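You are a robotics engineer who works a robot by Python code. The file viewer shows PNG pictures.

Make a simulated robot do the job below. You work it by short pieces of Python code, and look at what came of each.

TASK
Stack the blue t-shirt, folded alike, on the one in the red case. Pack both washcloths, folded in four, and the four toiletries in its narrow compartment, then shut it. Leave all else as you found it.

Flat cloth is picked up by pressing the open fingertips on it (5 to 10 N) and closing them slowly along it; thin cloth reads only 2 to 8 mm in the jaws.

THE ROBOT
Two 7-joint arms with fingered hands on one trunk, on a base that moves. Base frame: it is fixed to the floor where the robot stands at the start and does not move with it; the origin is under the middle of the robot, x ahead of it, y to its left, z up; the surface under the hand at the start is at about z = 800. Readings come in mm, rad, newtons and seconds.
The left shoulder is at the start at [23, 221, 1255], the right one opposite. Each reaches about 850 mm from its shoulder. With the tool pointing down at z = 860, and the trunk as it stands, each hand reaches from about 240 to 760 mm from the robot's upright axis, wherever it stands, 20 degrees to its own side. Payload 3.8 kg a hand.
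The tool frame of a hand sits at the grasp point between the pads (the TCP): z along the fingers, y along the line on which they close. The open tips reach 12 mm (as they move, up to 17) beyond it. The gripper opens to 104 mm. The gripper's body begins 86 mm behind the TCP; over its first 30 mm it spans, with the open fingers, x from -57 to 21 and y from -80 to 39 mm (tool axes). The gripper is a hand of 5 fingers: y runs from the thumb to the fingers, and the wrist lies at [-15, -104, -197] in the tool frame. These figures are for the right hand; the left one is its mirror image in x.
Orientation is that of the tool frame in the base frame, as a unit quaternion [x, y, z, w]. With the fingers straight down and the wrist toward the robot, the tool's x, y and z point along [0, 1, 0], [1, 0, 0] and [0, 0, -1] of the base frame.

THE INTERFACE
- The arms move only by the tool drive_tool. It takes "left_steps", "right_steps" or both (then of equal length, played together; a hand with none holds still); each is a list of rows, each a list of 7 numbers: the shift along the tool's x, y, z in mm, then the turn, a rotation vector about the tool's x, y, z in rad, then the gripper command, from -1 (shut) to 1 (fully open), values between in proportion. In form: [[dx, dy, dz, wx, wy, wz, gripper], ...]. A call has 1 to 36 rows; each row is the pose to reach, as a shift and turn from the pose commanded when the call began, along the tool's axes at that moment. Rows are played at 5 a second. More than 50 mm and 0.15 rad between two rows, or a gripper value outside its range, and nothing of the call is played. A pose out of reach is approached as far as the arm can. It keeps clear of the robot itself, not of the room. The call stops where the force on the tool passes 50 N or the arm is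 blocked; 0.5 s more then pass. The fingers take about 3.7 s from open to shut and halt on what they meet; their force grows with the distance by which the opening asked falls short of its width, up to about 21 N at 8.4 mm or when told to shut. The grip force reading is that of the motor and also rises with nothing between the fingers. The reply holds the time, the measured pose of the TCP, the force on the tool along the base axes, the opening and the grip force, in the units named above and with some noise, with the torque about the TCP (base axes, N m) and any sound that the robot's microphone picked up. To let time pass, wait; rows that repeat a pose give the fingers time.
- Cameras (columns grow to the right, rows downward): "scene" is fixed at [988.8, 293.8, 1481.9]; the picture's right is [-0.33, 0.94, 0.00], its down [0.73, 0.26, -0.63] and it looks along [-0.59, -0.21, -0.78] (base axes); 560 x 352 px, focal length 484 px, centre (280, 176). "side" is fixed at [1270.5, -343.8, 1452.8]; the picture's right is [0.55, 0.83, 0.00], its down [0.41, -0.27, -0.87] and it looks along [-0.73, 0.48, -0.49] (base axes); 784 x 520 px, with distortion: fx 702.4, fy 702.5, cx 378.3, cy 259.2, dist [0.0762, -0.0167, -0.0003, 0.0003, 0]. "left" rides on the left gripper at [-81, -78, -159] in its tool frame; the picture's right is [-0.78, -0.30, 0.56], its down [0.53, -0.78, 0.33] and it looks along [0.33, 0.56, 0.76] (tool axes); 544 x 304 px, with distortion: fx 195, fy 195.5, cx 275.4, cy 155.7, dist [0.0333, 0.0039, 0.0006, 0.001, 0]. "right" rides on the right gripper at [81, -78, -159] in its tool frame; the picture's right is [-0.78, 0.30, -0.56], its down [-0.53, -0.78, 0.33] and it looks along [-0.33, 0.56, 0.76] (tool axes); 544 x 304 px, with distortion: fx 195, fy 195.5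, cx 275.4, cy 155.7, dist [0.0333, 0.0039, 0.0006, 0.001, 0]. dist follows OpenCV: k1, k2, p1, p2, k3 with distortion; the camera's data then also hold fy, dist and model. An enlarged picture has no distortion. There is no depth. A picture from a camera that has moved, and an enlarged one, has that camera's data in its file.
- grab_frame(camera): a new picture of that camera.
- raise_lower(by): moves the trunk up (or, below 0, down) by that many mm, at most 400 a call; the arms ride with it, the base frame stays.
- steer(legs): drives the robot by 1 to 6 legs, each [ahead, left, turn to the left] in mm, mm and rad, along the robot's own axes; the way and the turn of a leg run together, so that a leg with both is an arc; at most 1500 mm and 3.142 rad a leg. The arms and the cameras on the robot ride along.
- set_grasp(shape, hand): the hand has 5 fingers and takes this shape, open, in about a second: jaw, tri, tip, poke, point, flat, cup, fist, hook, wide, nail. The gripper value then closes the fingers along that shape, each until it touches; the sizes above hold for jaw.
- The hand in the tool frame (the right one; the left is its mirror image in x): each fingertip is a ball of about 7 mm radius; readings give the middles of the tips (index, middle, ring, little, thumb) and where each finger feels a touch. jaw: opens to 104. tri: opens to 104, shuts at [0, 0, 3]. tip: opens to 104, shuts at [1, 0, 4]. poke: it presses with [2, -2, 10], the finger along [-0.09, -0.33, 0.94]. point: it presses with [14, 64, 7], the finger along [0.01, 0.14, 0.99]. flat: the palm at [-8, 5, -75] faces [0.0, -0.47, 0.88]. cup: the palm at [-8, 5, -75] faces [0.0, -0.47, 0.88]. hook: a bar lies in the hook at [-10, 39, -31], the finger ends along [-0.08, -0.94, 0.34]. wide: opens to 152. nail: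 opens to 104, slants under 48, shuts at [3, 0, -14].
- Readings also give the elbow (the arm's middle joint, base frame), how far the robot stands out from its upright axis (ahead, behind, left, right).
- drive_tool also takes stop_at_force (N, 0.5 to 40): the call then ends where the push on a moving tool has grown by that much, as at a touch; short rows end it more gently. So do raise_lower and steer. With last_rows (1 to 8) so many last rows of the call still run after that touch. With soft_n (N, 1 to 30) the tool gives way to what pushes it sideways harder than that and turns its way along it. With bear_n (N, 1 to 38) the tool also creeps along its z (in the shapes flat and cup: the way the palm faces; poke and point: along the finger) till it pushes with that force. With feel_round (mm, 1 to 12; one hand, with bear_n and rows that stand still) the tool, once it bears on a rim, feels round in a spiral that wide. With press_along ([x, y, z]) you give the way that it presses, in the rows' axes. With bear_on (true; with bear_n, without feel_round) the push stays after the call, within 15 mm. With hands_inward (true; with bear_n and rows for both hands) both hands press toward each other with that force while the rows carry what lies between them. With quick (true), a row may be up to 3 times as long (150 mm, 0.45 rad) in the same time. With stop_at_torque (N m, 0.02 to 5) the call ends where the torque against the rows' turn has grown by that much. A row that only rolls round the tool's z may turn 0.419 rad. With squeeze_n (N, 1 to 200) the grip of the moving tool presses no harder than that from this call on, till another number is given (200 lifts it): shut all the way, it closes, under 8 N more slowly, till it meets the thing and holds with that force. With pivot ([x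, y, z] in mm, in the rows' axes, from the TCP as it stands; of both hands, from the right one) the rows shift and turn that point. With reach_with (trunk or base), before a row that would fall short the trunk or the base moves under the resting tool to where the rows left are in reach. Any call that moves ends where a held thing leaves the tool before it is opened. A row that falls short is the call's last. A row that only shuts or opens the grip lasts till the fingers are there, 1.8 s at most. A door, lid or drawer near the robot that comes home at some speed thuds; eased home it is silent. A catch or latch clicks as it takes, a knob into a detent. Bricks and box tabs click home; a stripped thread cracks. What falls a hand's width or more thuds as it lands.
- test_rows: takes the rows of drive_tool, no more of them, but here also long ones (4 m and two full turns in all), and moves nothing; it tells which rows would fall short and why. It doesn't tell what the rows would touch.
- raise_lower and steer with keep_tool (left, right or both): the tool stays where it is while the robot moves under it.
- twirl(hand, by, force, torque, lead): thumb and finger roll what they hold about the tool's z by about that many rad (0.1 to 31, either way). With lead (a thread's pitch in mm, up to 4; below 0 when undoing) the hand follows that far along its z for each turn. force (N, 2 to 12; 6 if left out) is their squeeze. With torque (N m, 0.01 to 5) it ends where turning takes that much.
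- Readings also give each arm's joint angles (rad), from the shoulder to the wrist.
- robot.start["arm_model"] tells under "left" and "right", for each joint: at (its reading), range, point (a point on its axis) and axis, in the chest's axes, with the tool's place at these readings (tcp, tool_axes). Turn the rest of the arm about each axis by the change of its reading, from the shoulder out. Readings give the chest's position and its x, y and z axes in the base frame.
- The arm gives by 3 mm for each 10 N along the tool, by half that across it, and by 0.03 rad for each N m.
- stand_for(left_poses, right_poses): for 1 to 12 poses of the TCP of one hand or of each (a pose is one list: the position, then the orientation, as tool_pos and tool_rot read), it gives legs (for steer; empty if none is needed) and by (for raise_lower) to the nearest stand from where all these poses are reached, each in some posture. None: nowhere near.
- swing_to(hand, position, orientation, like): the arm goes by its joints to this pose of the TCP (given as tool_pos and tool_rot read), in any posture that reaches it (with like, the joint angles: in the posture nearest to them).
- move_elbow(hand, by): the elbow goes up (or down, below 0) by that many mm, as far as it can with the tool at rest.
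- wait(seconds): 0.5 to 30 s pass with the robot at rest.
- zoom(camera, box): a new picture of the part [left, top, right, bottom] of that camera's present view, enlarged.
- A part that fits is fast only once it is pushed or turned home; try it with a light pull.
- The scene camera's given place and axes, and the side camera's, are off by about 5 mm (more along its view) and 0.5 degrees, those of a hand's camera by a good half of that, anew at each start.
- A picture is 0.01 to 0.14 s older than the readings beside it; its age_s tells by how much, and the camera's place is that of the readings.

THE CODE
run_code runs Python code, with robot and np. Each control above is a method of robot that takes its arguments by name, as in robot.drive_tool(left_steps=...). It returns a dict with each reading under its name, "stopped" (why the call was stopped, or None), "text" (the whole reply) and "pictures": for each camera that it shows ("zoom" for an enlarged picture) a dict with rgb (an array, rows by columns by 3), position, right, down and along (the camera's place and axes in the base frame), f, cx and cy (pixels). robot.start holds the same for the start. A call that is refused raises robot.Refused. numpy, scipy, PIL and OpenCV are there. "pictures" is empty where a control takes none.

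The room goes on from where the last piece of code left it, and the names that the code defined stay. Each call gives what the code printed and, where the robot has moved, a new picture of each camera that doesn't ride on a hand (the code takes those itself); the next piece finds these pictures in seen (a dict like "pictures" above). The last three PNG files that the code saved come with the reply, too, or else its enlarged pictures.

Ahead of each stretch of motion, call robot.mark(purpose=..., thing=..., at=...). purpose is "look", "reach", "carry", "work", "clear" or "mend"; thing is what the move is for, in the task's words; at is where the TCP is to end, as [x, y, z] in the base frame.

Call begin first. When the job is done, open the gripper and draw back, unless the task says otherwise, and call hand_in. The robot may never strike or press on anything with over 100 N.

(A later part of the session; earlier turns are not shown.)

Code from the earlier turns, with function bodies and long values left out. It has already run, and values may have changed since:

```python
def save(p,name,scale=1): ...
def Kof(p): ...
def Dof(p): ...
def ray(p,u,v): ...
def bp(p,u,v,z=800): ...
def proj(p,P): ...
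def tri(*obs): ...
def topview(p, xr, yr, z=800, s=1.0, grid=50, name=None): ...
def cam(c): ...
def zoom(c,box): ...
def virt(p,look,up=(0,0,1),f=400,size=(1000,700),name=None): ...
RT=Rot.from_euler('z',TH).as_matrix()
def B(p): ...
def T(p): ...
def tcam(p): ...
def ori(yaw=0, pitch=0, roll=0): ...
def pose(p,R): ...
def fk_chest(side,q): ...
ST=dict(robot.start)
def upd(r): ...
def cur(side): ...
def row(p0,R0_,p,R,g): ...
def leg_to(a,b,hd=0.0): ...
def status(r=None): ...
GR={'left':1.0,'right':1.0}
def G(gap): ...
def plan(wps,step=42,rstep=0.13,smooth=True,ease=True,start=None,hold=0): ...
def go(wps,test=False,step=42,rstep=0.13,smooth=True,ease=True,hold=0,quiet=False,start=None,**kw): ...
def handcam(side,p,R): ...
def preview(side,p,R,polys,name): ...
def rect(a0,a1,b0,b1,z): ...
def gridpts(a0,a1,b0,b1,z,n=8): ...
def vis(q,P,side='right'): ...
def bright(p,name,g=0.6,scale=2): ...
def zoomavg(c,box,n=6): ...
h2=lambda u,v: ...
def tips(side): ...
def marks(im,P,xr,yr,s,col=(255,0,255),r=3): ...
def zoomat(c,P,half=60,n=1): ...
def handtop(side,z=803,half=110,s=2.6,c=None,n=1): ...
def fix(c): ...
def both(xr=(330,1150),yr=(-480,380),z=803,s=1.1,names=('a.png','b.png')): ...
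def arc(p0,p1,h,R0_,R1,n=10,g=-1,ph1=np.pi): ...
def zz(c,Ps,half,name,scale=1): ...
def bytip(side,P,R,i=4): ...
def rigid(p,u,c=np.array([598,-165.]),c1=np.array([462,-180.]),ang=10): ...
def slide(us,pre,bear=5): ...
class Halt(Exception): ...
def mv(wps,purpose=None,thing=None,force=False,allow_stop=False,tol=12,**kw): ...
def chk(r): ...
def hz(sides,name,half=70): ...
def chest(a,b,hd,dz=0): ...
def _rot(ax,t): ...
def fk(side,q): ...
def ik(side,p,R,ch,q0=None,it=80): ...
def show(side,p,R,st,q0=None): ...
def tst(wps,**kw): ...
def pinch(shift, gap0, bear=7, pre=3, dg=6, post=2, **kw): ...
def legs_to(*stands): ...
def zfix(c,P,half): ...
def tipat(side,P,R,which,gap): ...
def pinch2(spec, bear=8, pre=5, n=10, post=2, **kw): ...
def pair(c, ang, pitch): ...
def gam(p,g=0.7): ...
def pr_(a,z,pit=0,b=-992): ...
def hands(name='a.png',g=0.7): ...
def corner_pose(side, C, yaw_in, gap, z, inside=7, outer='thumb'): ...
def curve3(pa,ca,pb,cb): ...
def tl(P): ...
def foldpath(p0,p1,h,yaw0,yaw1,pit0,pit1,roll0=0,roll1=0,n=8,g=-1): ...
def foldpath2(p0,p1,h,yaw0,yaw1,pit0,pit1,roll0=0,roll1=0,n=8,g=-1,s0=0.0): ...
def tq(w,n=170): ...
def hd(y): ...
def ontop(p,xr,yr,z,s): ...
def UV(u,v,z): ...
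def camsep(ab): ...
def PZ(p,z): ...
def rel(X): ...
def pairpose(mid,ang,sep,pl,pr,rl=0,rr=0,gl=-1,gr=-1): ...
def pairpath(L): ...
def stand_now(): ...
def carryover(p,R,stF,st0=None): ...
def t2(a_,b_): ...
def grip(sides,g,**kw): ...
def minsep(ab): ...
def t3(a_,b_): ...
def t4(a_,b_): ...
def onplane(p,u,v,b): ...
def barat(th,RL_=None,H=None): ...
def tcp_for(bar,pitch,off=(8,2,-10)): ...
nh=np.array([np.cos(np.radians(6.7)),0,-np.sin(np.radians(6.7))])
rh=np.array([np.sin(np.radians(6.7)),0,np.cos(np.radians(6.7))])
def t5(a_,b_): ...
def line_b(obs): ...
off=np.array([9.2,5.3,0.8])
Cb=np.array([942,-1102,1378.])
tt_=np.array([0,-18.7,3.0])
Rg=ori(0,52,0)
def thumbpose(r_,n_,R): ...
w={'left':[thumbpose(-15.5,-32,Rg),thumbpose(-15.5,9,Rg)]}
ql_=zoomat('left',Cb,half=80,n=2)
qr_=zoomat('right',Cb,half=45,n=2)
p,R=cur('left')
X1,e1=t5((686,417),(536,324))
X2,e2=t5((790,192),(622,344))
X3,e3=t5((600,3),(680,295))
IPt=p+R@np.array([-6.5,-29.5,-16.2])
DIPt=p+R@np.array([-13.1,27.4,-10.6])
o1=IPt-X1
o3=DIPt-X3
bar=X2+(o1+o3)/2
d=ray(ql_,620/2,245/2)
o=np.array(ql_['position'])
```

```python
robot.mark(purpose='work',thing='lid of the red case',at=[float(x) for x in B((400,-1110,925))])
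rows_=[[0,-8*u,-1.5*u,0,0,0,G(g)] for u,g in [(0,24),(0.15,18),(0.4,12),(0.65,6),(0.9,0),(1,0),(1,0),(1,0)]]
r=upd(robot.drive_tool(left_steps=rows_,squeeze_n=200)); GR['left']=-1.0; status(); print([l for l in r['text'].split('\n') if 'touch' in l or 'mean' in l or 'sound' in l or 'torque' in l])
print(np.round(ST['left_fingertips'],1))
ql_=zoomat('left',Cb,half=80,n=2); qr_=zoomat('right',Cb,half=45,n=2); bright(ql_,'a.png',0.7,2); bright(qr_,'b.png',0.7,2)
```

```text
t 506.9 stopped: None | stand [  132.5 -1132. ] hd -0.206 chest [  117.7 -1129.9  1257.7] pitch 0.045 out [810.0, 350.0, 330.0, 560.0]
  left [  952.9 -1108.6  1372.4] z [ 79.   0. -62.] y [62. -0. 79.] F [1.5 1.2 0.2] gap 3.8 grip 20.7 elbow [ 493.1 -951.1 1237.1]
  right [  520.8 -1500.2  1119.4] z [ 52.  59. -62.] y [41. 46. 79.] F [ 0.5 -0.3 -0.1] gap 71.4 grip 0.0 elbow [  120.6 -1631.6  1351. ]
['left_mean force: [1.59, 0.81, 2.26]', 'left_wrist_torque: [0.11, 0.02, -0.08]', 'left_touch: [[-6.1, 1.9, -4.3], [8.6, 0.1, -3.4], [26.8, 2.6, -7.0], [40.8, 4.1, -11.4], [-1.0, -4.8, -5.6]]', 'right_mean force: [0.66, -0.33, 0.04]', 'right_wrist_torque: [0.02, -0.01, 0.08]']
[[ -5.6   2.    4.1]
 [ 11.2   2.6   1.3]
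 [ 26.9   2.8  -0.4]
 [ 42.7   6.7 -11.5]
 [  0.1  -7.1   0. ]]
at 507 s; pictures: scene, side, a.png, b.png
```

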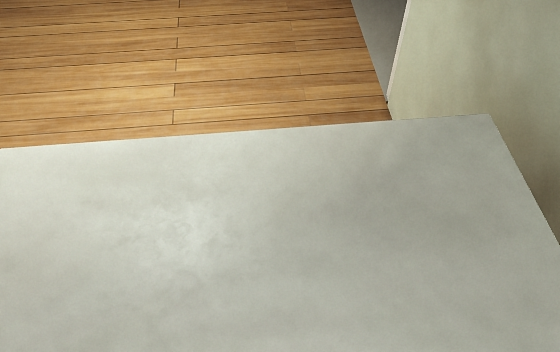

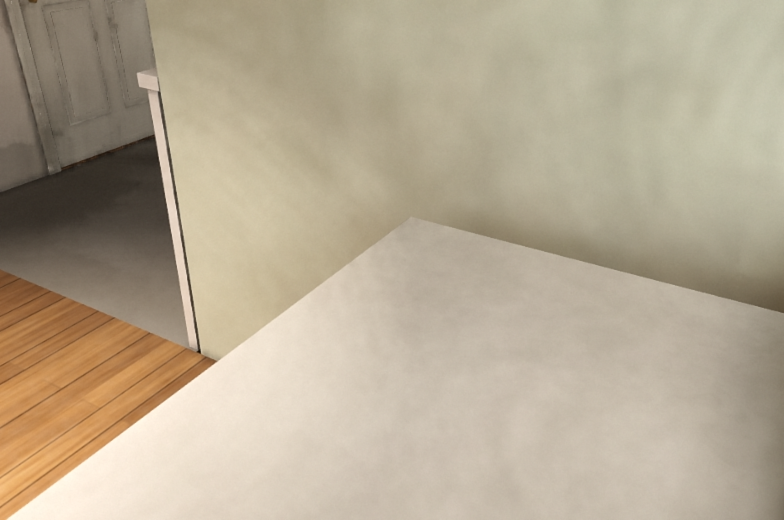

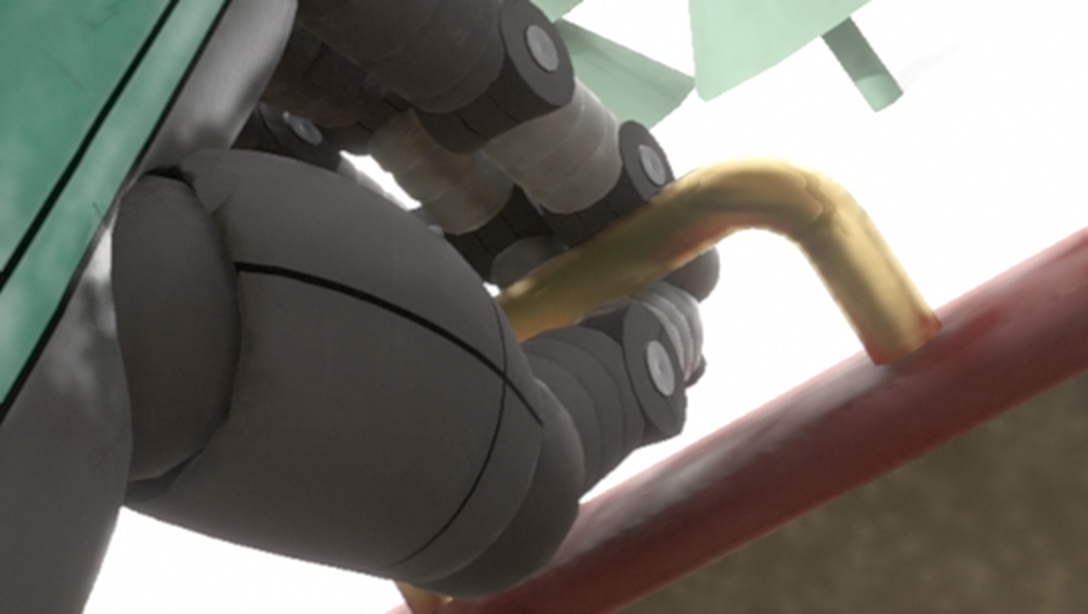

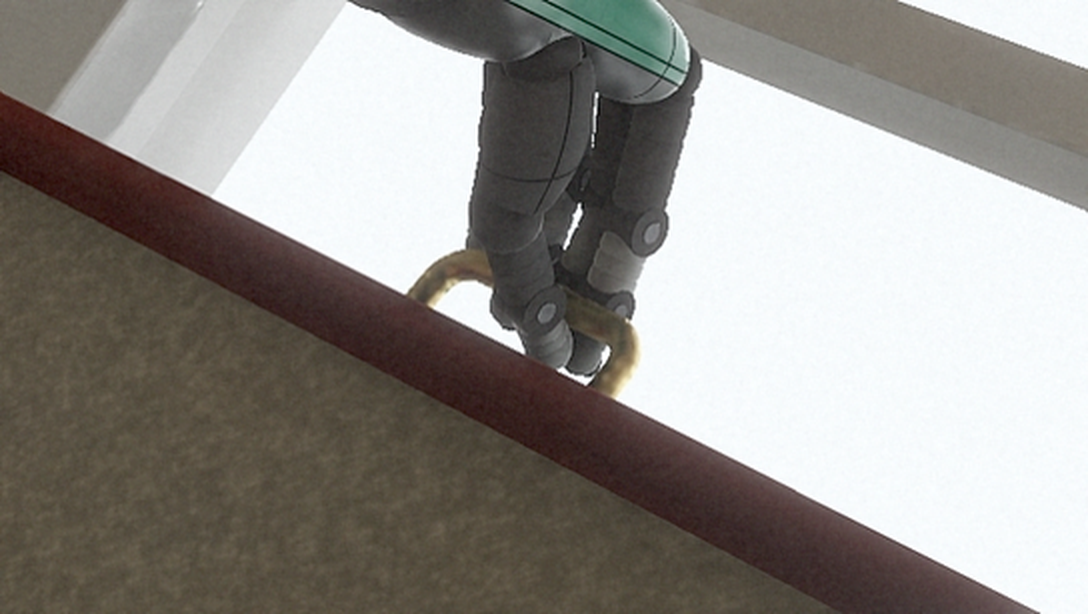

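```python
BOFF=np.array([8,-1,-11.]); HG=np.array([868,-1101,910.])
def barnow():
    p,R=cur('left'); return p+R@BOFF
def polar(X): return np.hypot(*(X-HG)[[0,2]]),np.degrees(np.arctan2(X[2]-HG[2],HG[0]-X[0]))
def pit_at(th): return 52+6*(99-th)/99
def force(side='left'):
    k=[k for k in ST if k.startswith(side) and 'force' in k and 'grip' not in k]; return k
print(force())
def lidseg(th1,dr=0,db=0,step=24,**kw):
    X=barnow(); r0,t0=polar(X); n=max(2,int(abs(t0-th1)/3)); W_=[]
    for s in np.linspace(0,1,n+1)[1:]:
        t=t0+(th1-t0)*s; P=barat(t,r0+dr*min(1,2*s)); P[1]=X[1]+db*min(1,2*s); R=ori(0,pit_at(t),0); W_.append((P-R@BOFF,R,-1))
    r=mv({'left':W_},'work','lid of the red case',step=step,**kw)
    X=barnow(); r1,t1=polar(X); print('bar',np.round(X,1),'r %.1f th %.1f'%(r1,t1)); return r
print(polar(barnow()))
r=lidseg(85)
print([l for l in r['text'].split('\n') if 'force' in l or 'torque' in l])
hands('a.png')
```

```text
['left_wrist_force', 'left_mean force']
(np.float64(474.50173092566655), np.float64(99.16628233149311))
t 508.5 stopped: None | stand [  132.4 -1132.1] hd -0.206 chest [  116.5 -1130.   1258.8] pitch 0.044 out [700.0, 350.0, 370.0, 560.0]
  left [  834.6 -1109.1  1377.2] z [ 80.  -0. -60.] y [60. -0. 80.] F [0.9 0.3 1.4] gap 0.0 grip 20.6 elbow [ 483.5 -905.1 1175.9]
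  right [  520.1 -1500.2  1119.7] z [ 52.  59. -62.] y [41. 46. 79.] F [ 0.1 -0.3  0. ] gap 71.4 grip 0.1 elbow [  120.4 -1631.9  1351.9]
  >> ['left_touch: [[-7.5, 1.1, -5.9], -, [27.2, 0.6, -7.1], [40.0, 3.4, -10.7], [-0.6, -5.0, -6.4]]', "left joints allow a turn about the tool's z of: [2.269, -1.92]", 'stops so far: 1, the hardest at 54 N']
bar [  825.2 -1101.1  1383. ] r 474.9 th 84.8
['left_wrist_force: [0.7, 0.7, 1.4]', 'left_wrist_torque: [0.05, -0.07, 0.03]', 'left_gripper_force: 20.6', 'right_wrist_force: [0.2, -0.2, 0.0]', 'right_wrist_torque: [0.0, -0.01, 0.02]', 'right_gripper_force: 0.1']
at 508 s; pictures: scene, side, a.png
```

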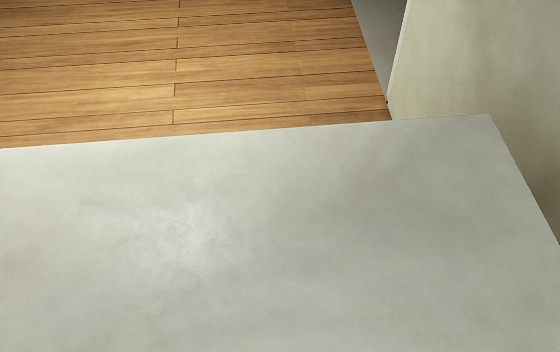

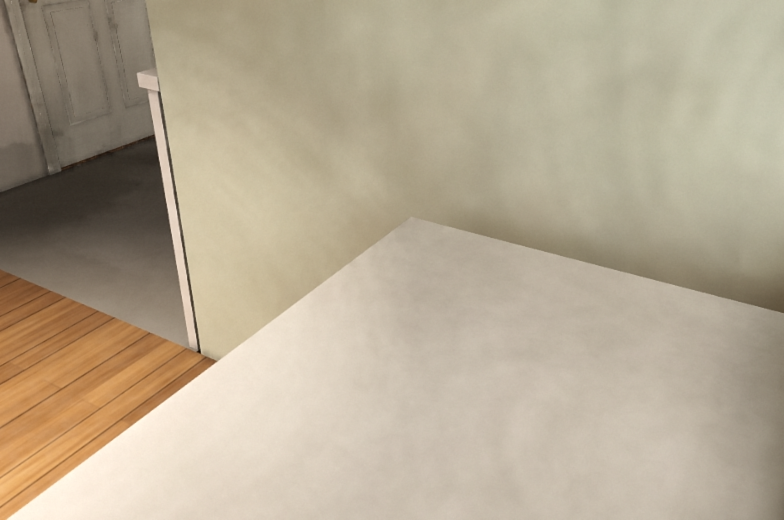

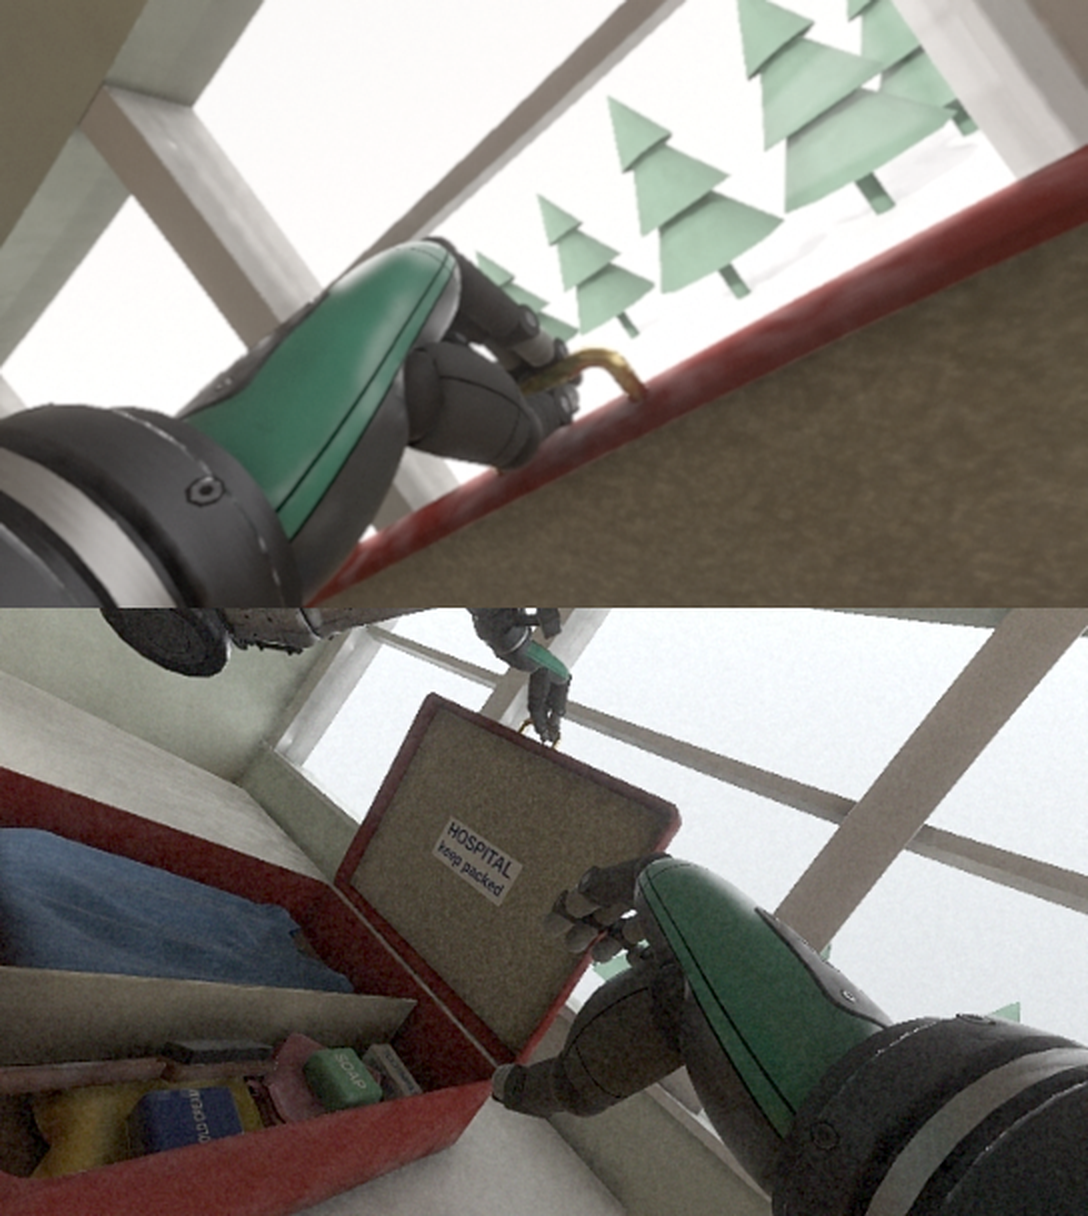

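```python
r=lidseg(66,dr=0.3)
Fv=RT@np.array(ST['left_wrist_force']) if False else T(np.array(ST['left_wrist_force']))
print(Fv)
if np.linalg.norm(Fv)<8:
    r=upd(robot.steer(legs=legs_to((-140,-1190,-5)),keep_tool='left')); status()
    print(polar(barnow()),barnow(),[l for l in r['text'].split('\n') if 'touch' in l or 'sound' in l or 'stopped' in l])
hands('a.png')
```

```text
t 510.5 stopped: None | stand [  132.5 -1132. ] hd -0.206 chest [  116.8 -1130.   1258.4] pitch 0.044 out [550.0, 350.0, 380.0, 560.0]
  left [  685.  -1109.6  1337.8] z [ 81.  -0. -59.] y [59.  1. 81.] F [-0.3  0.9 -1.3] gap 0.0 grip 21.4 elbow [ 458.2 -881.2 1119.9]
  right [  520.5 -1500.   1119.7] z [ 53.  58. -62.] y [41. 46. 79.] F [ 0.4 -0.4  0.2] gap 71.4 grip 0.0 elbow [  120.4 -1631.9  1351.9]
  >> ['left_touch: [[-5.5, -0.5, -5.6], -, [28.1, 0.1, -7.8], [40.9, 1.9, -12.8], [-0.3, -7.4, -5.5]]', "left joints allow a turn about the tool's z of: [4.363, -1.396]", 'stops so far: 1, the hardest at 54 N']
bar [  675.6 -1101.6  1343.5] r 474.3 th 66.1
[-0.3  0.9 -1.3]
t 516.8 stopped: None | stand [ -142.7 -1187.3] hd -0.091 chest [ -157.  -1188.9  1258.5] pitch 0.045 out [830.0, 380.0, 360.0, 560.0]
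  left [  684.3 -1110.4  1336.9] z [ 81.  -0. -58.] y [58.  0. 81.] F [ 0.6 -0.8 -3.4] gap 0.0 grip 21.6 elbow [ 192.8 -972.9 1221.9]
  right [  287.2 -1509.3  1119.5] z [ 45.  64. -62.] y [36. 50. 79.] F [ 0.7 -0.6 -0.2] gap 71.4 grip 0.1 elbow [  -95.8 -1686.8  1352. ]
(np.float64(473.6693774661593), np.float64(65.93179979678135)) [  674.8 -1102.4  1342.5] ['left_touch: [[-5.0, -1.0, -4.5], -, [28.2, -0.4, -7.8], [42.2, 0.8, -11.4], [-0.1, -7.1, -7.1]]']
at 517 s; pictures: scene, side, a.png
```

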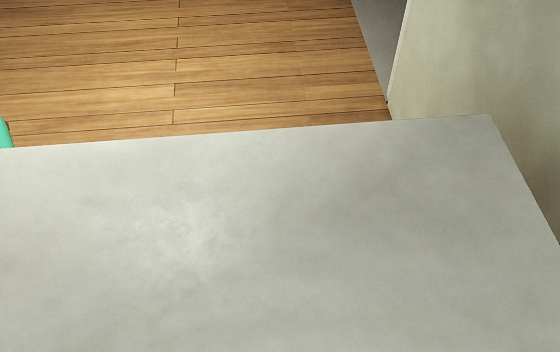

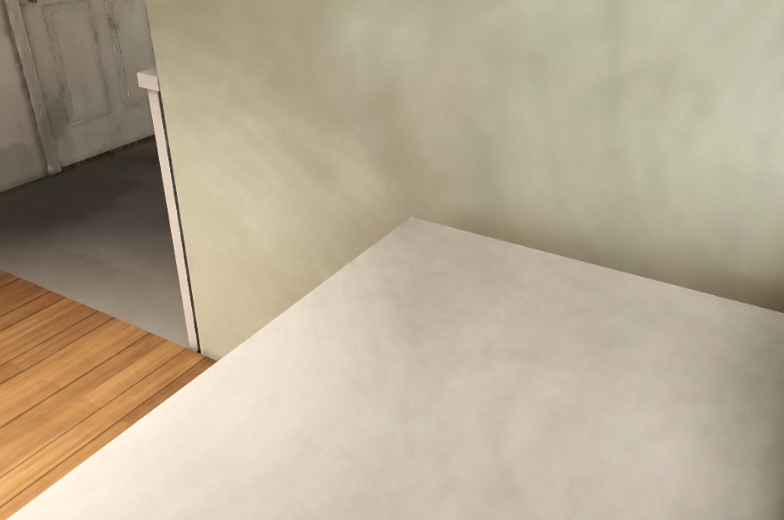

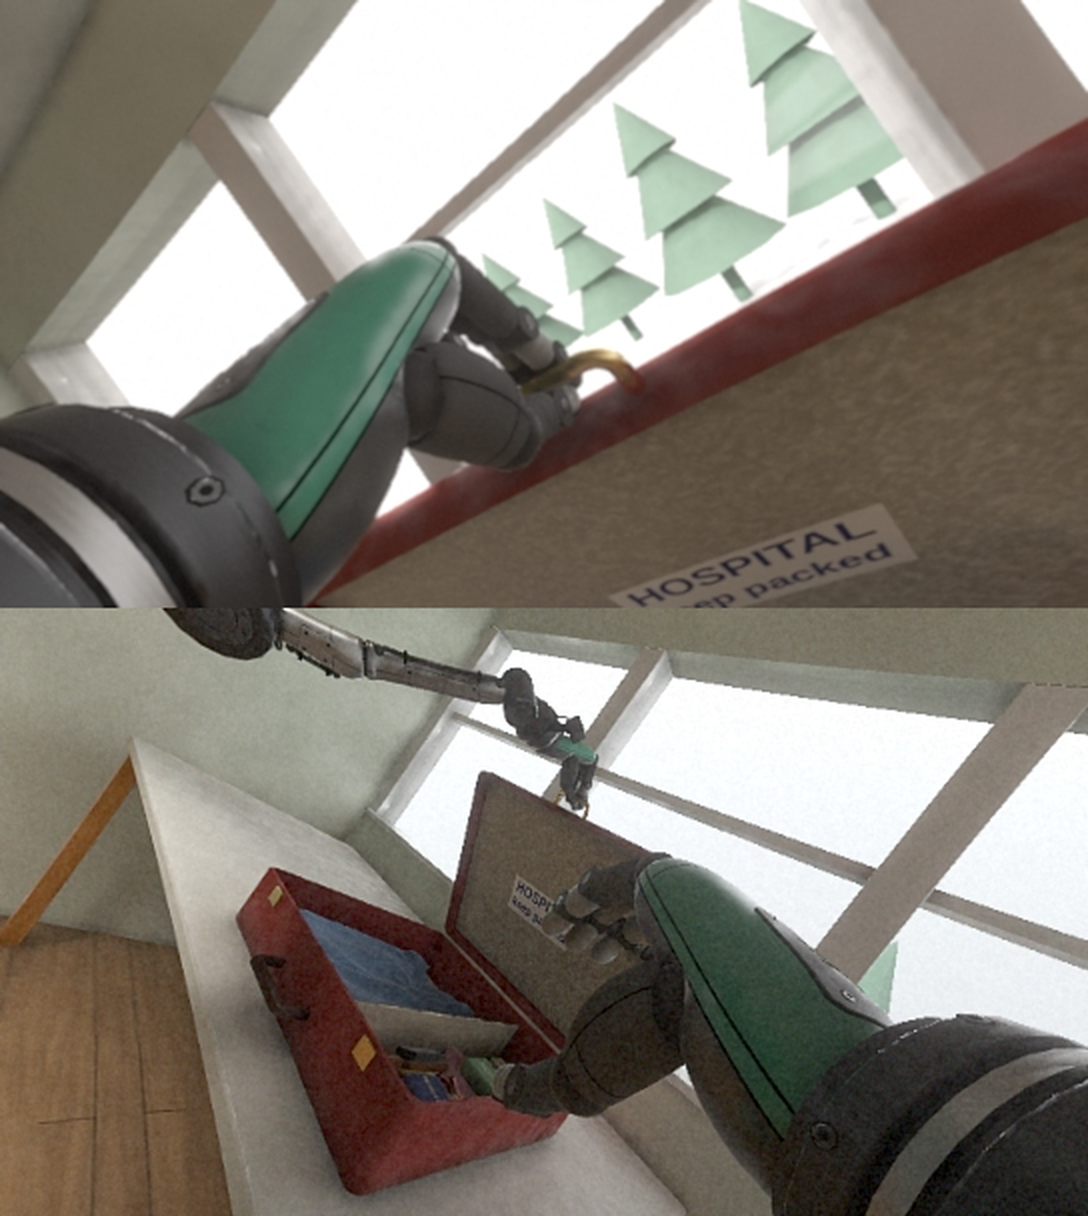

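```python
def frt():
    Fv=T(np.array(ST['left_wrist_force'])); r1,t1=polar(barnow()); t=np.radians(t1)
    fr=Fv@np.array([-np.cos(t),0,np.sin(t)]); ft=Fv@np.array([-np.sin(t),0,-np.cos(t)]); print('radial %.1f closing %.1f side %.1f'%(fr,ft,Fv[1])); return fr,ft,Fv[1]
r=lidseg(42,dr=-1); fr,ft,fs=frt()
if abs(fr)<9:
    r=lidseg(20,dr=float(np.clip(fr*0.5,-4,4))); fr,ft,fs=frt()
hands('a.png')
```

```text
t 519.2 stopped: None | stand [ -142.5 -1187.2] hd -0.091 chest [ -156.1 -1189.3  1258.3] pitch 0.046 out [670.0, 380.0, 390.0, 560.0]
  left [  527.  -1110.9  1219.6] z [ 82.  -0. -57.] y [57.  0. 82.] F [ 3.5 -1.8 -4.3] gap 0.0 grip 21.5 elbow [ 113.5 -892.3 1070. ]
  right [  287.8 -1509.4  1119.2] z [ 45.  64. -62.] y [36. 51. 79.] F [ 0.4 -0.6 -0.1] gap 71.4 grip 0.1 elbow [  -95.8 -1686.8  1352. ]
  >> ['left_touch: [[-6.4, 0.6, -11.0], -, [27.7, -1.3, -8.1], [41.6, 1.4, -10.9], [-0.2, -7.4, -7.0]]', "left joints allow a turn about the tool's z of: [4.189, -2.793]", 'stops so far: 1, the hardest at 54 N']
bar [  517.4 -1102.9  1225. ] r 471.3 th 41.9
radial -5.4 closing 0.9 side -1.8
t 521.5 stopped: None | stand [ -142.5 -1187.2] hd -0.091 chest [ -156.  -1189.5  1258.3] pitch 0.046 out [580.0, 380.0, 420.0, 560.0]
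  left [  438.  -1110.5  1065.9] z [ 84.   1. -55.] y [55. -0. 84.] F [ 5.3 -2.  -4.2] gap 0.0 grip 21.4 elbow [   1.8 -857.1 1006. ]
  right [  287.9 -1509.5  1119. ] z [ 45.  64. -62.] y [36. 51. 79.] F [ 0.4 -0.5  0. ] gap 71.4 grip 0.0 elbow [  -95.8 -1686.8  1352. ]
  >> ['left_touch: [[-6.4, 0.9, -12.5], -, [28.0, -0.8, -8.7], [43.8, 1.2, -10.4], [-0.7, -7.0, -7.3]]', "left joints allow a turn about the tool's z of: [5.411, -1.396]", 'stops so far: 1, the hardest at 54 N']
bar [  428.2 -1102.5  1071.1] r 468.4 th 20.1
radial -6.5 closing 2.1 side -2.0
at 521 s; pictures: scene, side, a.png
```

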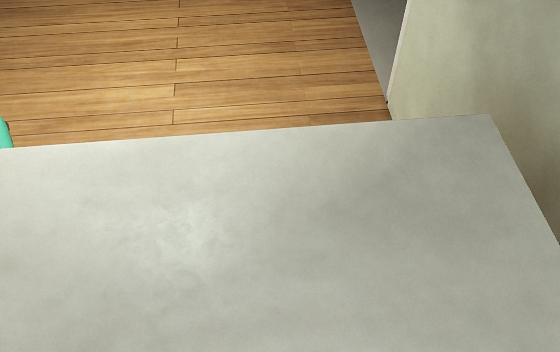

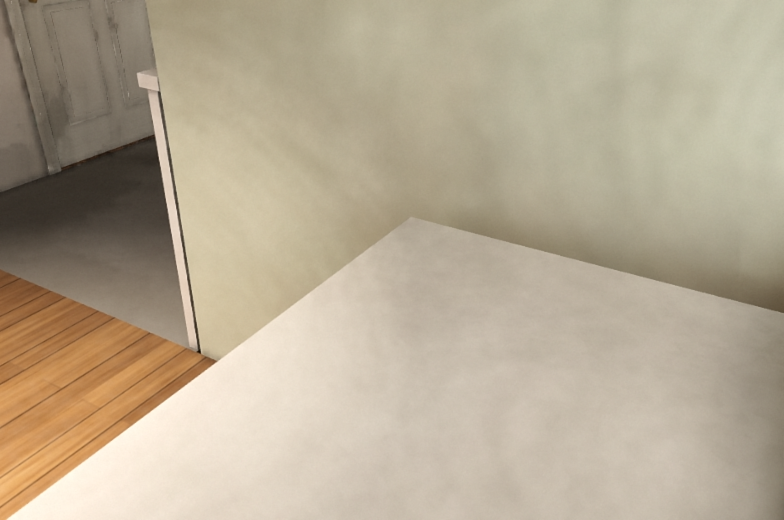

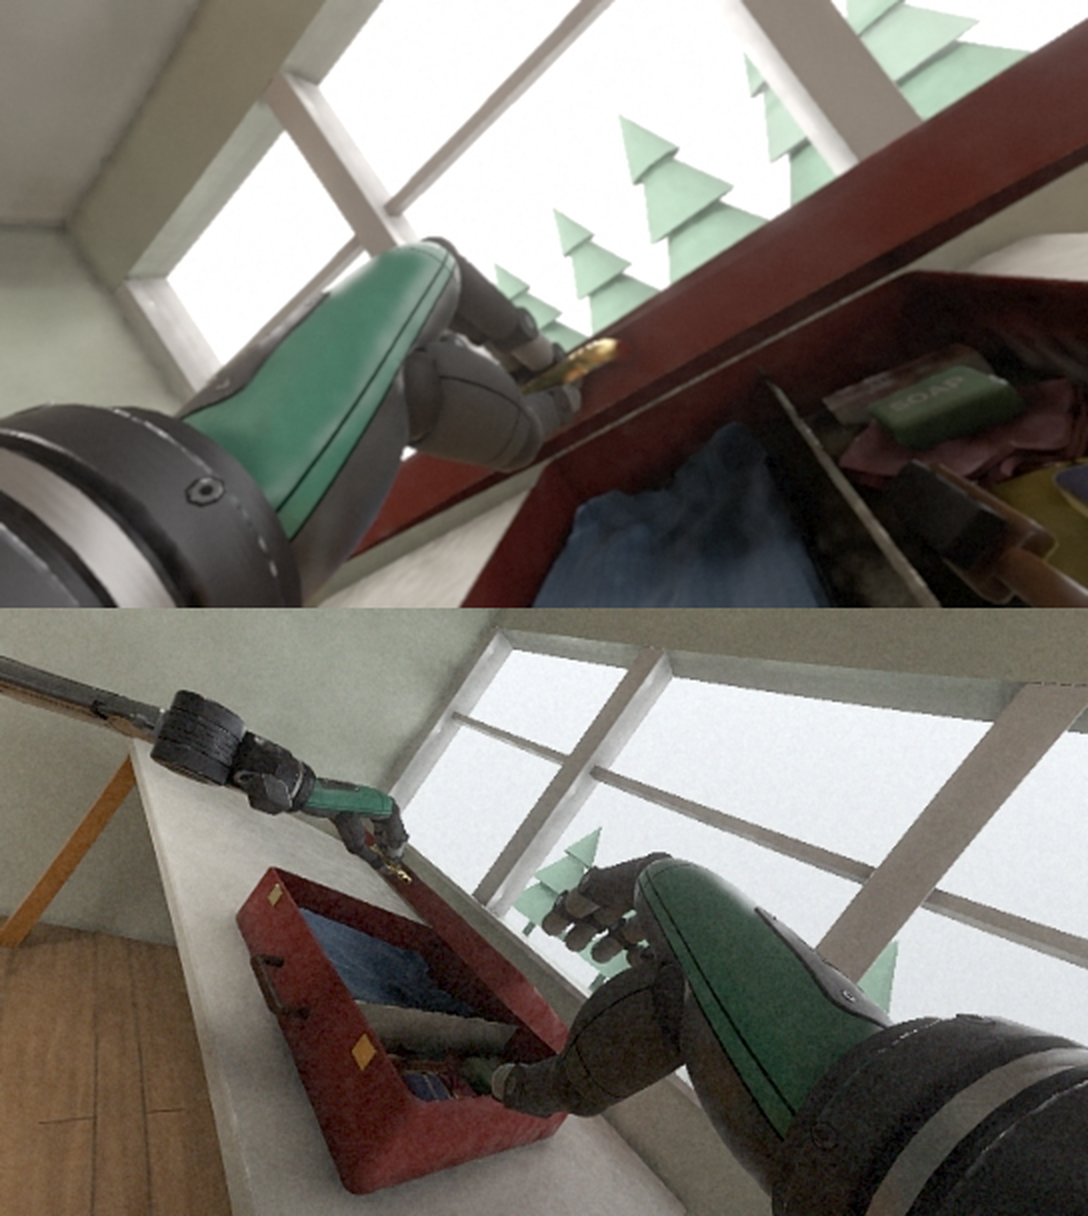

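```python
r=lidseg(6,dr=-4.5,db=-1); fr,ft,fs=frt()
r=lidseg(0.3,dr=float(np.clip(fr*0.5,-3,3)),step=8,allow_stop=True,stop_at_force=6); frt()
print([l for l in r['text'].split('\n') if 'sound' in l])
cl,cr=hands('a.png')
qr_=zoomat('right',np.array([420,-1150,905]),half=70,n=3); bright(qr_,'b.png',0.6,2)
```

```text
t 523.2 stopped: None | stand [ -142.7 -1187.3] hd -0.091 chest [ -157.9 -1189.2  1258.3] pitch 0.044 out [560.0, 380.0, 410.0, 560.0]
  left [  414.3 -1111.2   954.8] z [ 85.   0. -53.] y [53. -1. 85.] F [-0.7 -0.3 -0.8] gap 0.0 grip 20.5 elbow [ -40. -862.  991.]
  right [  286.6 -1509.4  1119.5] z [ 45.  64. -62.] y [36. 51. 79.] F [ 0.4 -0.3  0.3] gap 71.4 grip 0.1 elbow [  -95.8 -1686.8  1352. ]
  >> ['left_touch: [[-7.5, -0.6, -12.6], -, -, [47.3, 4.1, -7.8], [-1.0, -7.3, -8.4]]', "left joints allow a turn about the tool's z of: [5.411, -1.571]", 'stops so far: 1, the hardest at 54 N']
bar [  404.4 -1103.2   959.8] r 466.2 th 6.1
radial 0.6 closing 0.9 side -0.3
t 525.2 stopped: stopped in row 5 (left hand): the force on the tool changed by as much as was asked; the commanded pose now lies on the row's line, as far along as the tool got | stand [ -142.6 -1187.2] hd -0.091 chest [ -157.7 -1188.9  1258.2] pitch 0.044 out [560.0, 380.0, 410.0, 560.0]
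  left [  412.  -1111.7   928.6] z [ 84.  -1. -54.] y [54.  1. 84.] F [ 1.   0.4 -0.8] gap 0.0 grip 20.6 elbow [ -42.9 -866.2  989.2]
  right [  286.8 -1509.2  1119.5] z [ 45.  64. -62.] y [36. 50. 79.] F [ 0.2 -0.2  0.1] gap 71.4 grip 0.1 elbow [  -95.8 -1686.8  1352. ]
  >> ['left_touch: [[-5.6, 1.0, -12.8], -, -, [47.0, 6.0, -7.0], [-0.9, -6.4, -6.3]]', "left joints allow a turn about the tool's z of: [2.269, -1.571]", 'stops so far: 1, the hardest at 54 N', "stopped in row 5 (left hand): the force on the tool changed by as much as was asked; the commanded pose now lies on the row's line, as far along as the tool got"]
bar [  402.2 -1103.6   933.6] r 466.4 th 2.9
radial -1.0 closing 0.7 side 0.4
[]
at 525 s; pictures: scene, side, a.png, b.png
```

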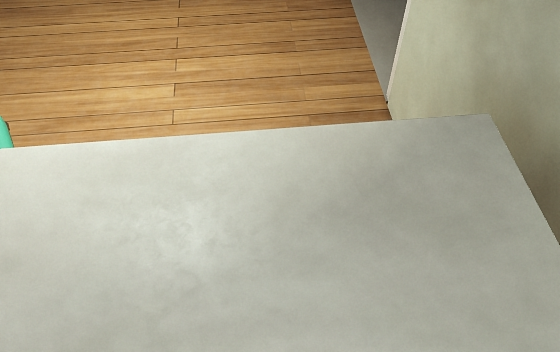

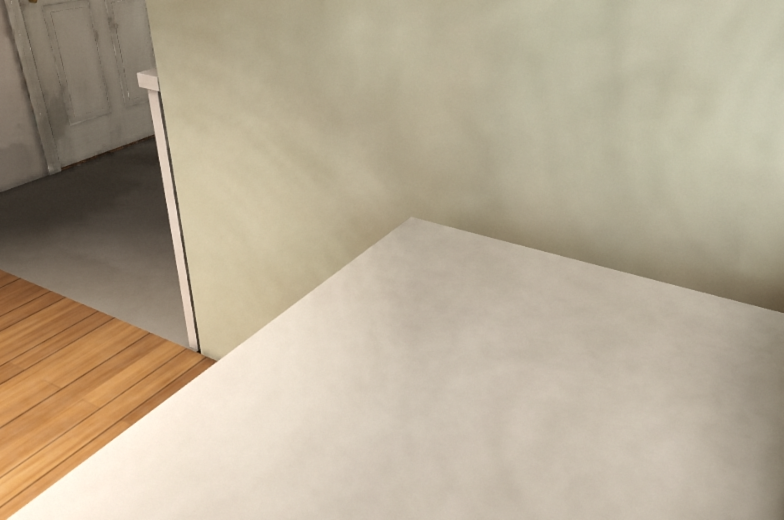

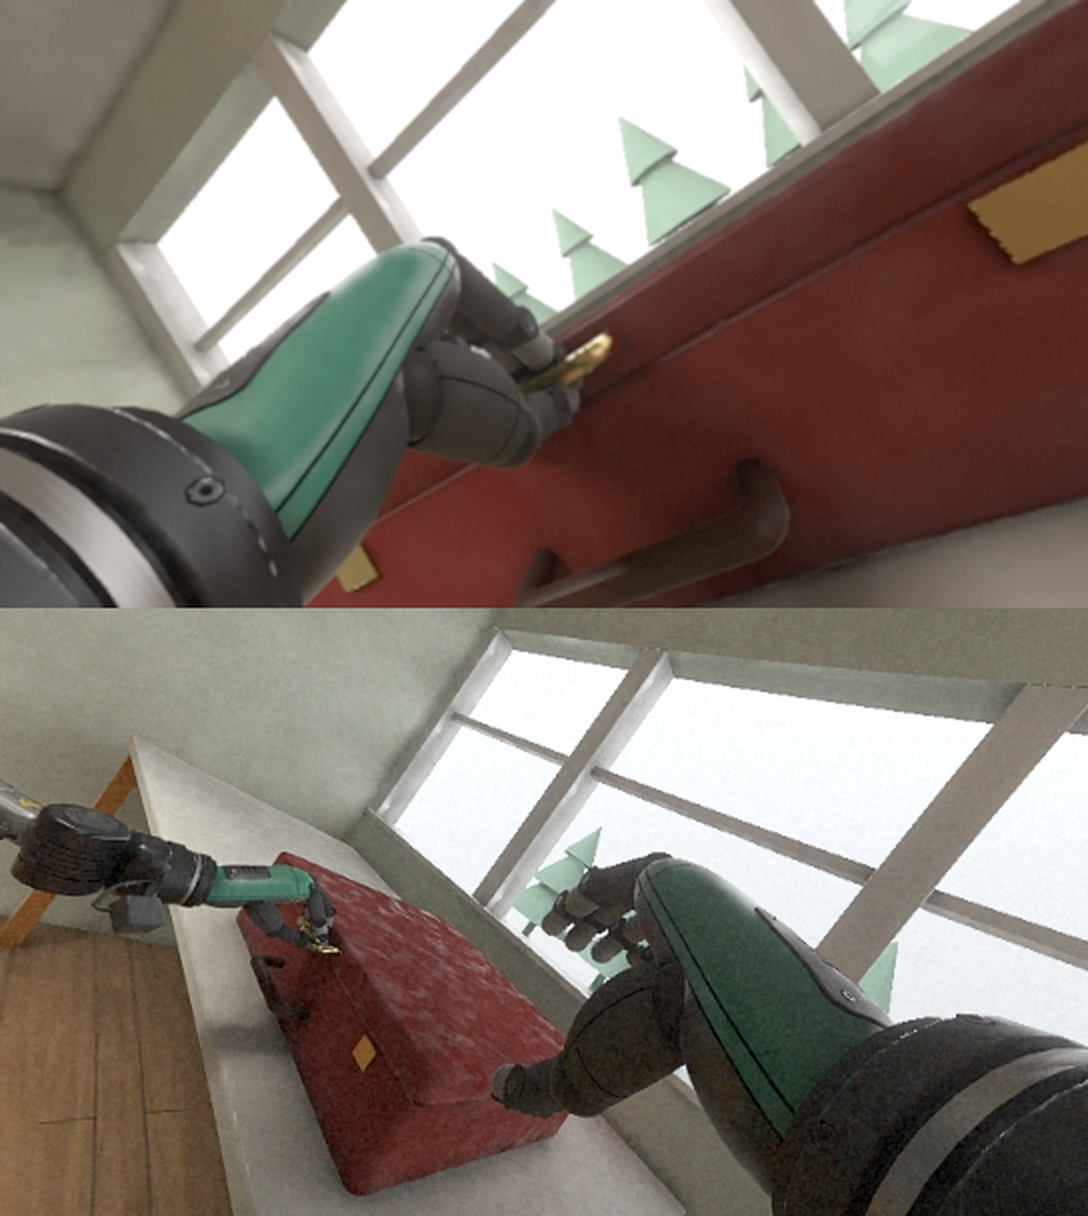

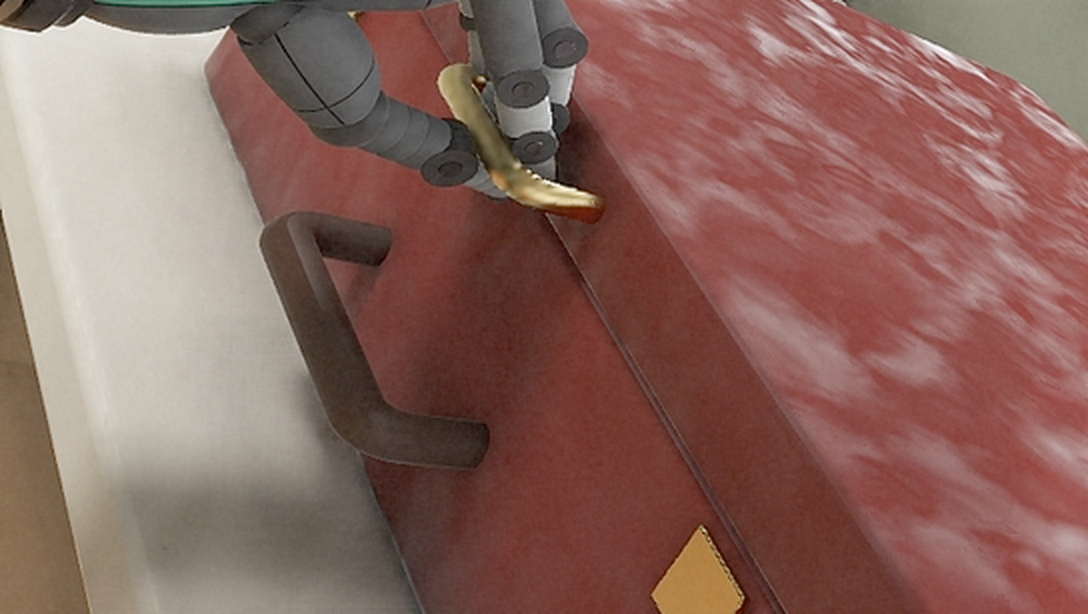

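```python
pl0,Rl0=cur('left')
robot.mark(purpose='clear',thing='lid of the red case',at=[float(x) for x in B((290,-1070,985))])
r=grip(['left'],G(50))
w={'left':[(pl0+np.array([-25,0,3]),Rl0,G(54)),(pl0+np.array([-70,8,15]),ori(0,54,0),G(62)),(np.array([290,-1070,985.]),ori(0,45,0),G(75))]}
print(tq(w,400))
r=mv(w,'clear','lid of the red case',step=30,allow_stop=True)
cl,cr=hands('a.png')
ql_=zoomat('left',np.array([420,-1180,912]),half=60,n=3); bright(ql_,'b.png',0.6,2)
qr_=zoomat('right',np.array([520,-1385,905]),half=70,n=3); bright(qr_,'c.png',0.6,2)
```

```text
t 527.4 stopped: None | stand [ -142.6 -1187.2] hd -0.091 chest [ -157.9 -1188.9  1258.3] pitch 0.044 out [580.0, 380.0, 410.0, 560.0]
  left [  412.2 -1111.5   929.3] z [ 84.  -1. -54.] y [54.  1. 84.] F [-0.5 -0.4  0.3] gap 51.9 grip 0.0 elbow [ -43.2 -867.1  989.1]
  right [  286.7 -1509.3  1119.6] z [ 45.  64. -62.] y [36. 51. 79.] F [ 0.6 -0.5 -0.1] gap 71.4 grip 0.1 elbow [  -95.8 -1686.8  1352. ]
['left_touch: [-, [11.3, 28.0, 8.6], -, -, -]']
5 rows; every row is in reach
t 529.1 stopped: None | stand [ -142.6 -1187.2] hd -0.091 chest [ -158.  -1189.   1258.7] pitch 0.044 out [510.0, 380.0, 470.0, 560.0]
  left [  289.7 -1070.7   984.7] z [ 71.   0. -71.] y [71. -0. 71.] F [-0.1 -0.4 -0.3] gap 73.9 grip 0.0 elbow [-114.9 -788.7 1029. ]
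  right [  286.6 -1509.3  1119.5] z [ 45.  64. -62.] y [36. 51. 79.] F [ 0.6 -0.3 -0.2] gap 71.4 grip 0.1 elbow [  -95.8 -1686.8  1352. ]
  >> ["left joints allow a turn about the tool's z of: [5.585, -1.222]", 'stops so far: 1, the hardest at 54 N']
at 529 s; pictures: scene, side, a.png, b.png, c.png
```

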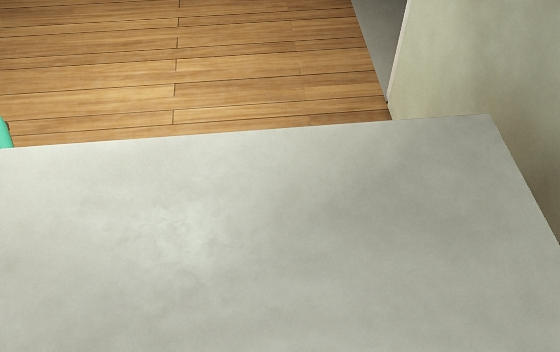

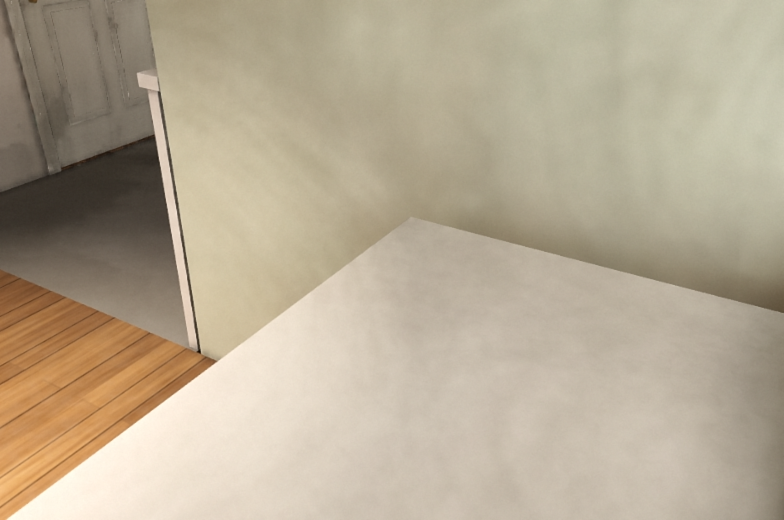

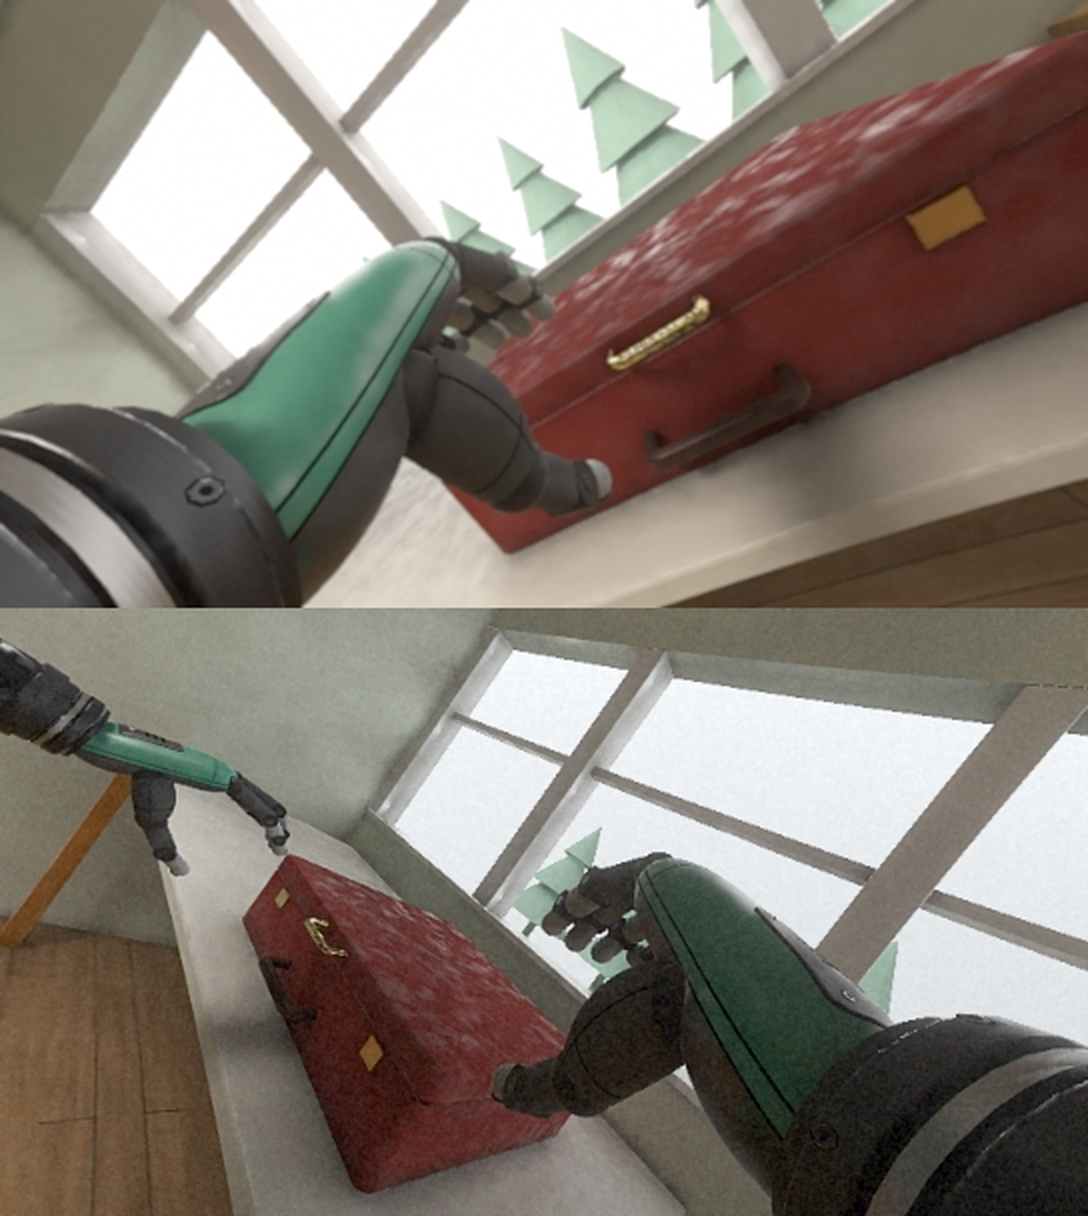

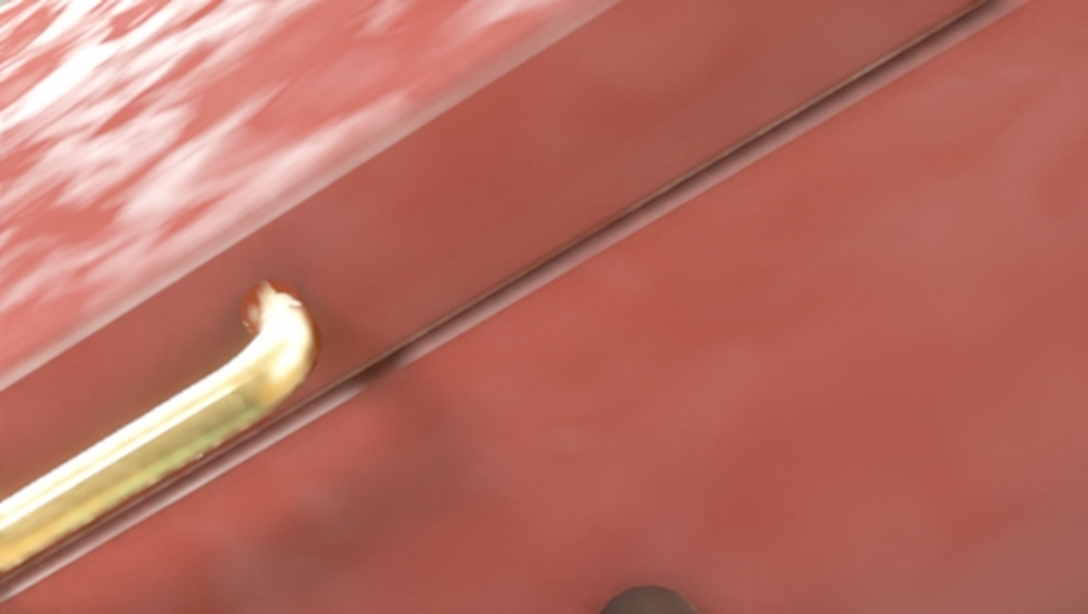

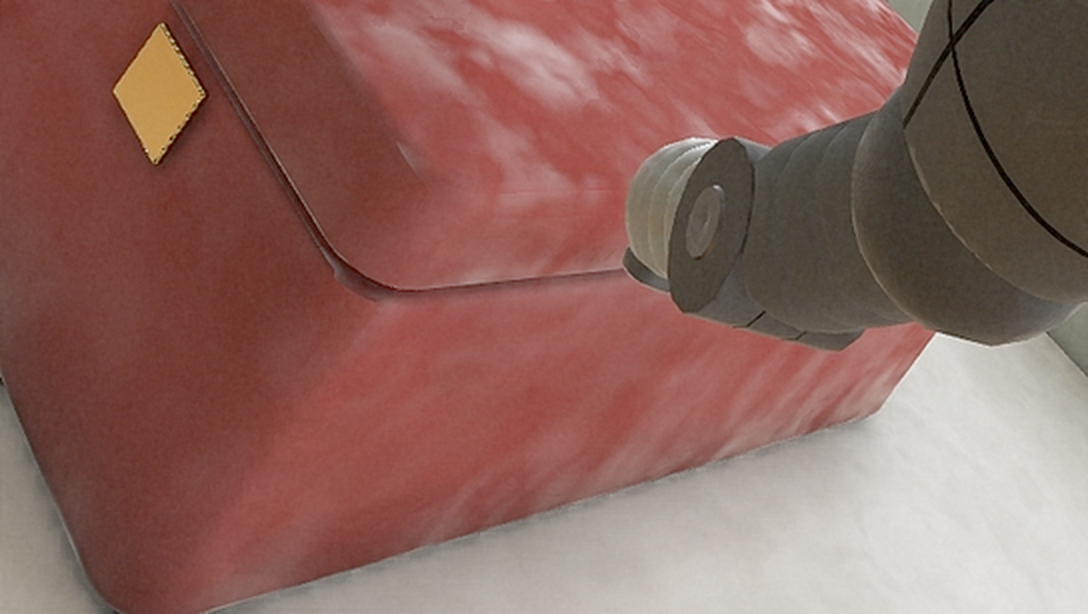

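```python
print('front-right before',bp(cr,357/2,(1195-608)/2,803),'after',bp(cr,369/2,(1192-608)/2,803))
print('front-left before',bp(cr,236/2,(915-608)/2,803),'after',bp(cr,243/2,(919-608)/2,803))
print('loop now',tri((cl,655/2,338/2),(cr,321/2,(940-608)/2)))
status()
```

```text
front-right before [  441.6 -1377.7   803. ] after [  455.1 -1378.4   803. ]
front-left before [ 435.1 -793.6  803. ] after [ 444.4 -802.8  803. ]
loop now (array([  415.4, -1101.9,   933.6]), [1.4, 1.4])
t 529.1 stopped: None | stand [ -142.6 -1187.2] hd -0.091 chest [ -158.  -1189.   1258.7] pitch 0.044 out [510.0, 380.0, 470.0, 560.0]
  left [  289.7 -1070.7   984.7] z [ 71.   0. -71.] y [71. -0. 71.] F [-0.1 -0.4 -0.3] gap 73.9 grip 0.0 elbow [-114.9 -788.7 1029. ]
  right [  286.6 -1509.3  1119.5] z [ 45.  64. -62.] y [36. 51. 79.] F [ 0.6 -0.3 -0.2] gap 71.4 grip 0.1 elbow [  -95.8 -1686.8  1352. ]
at 529 s; pictures: none, as the robot has not moved
```

Request:
hand_in()

```text
Handed in.
```

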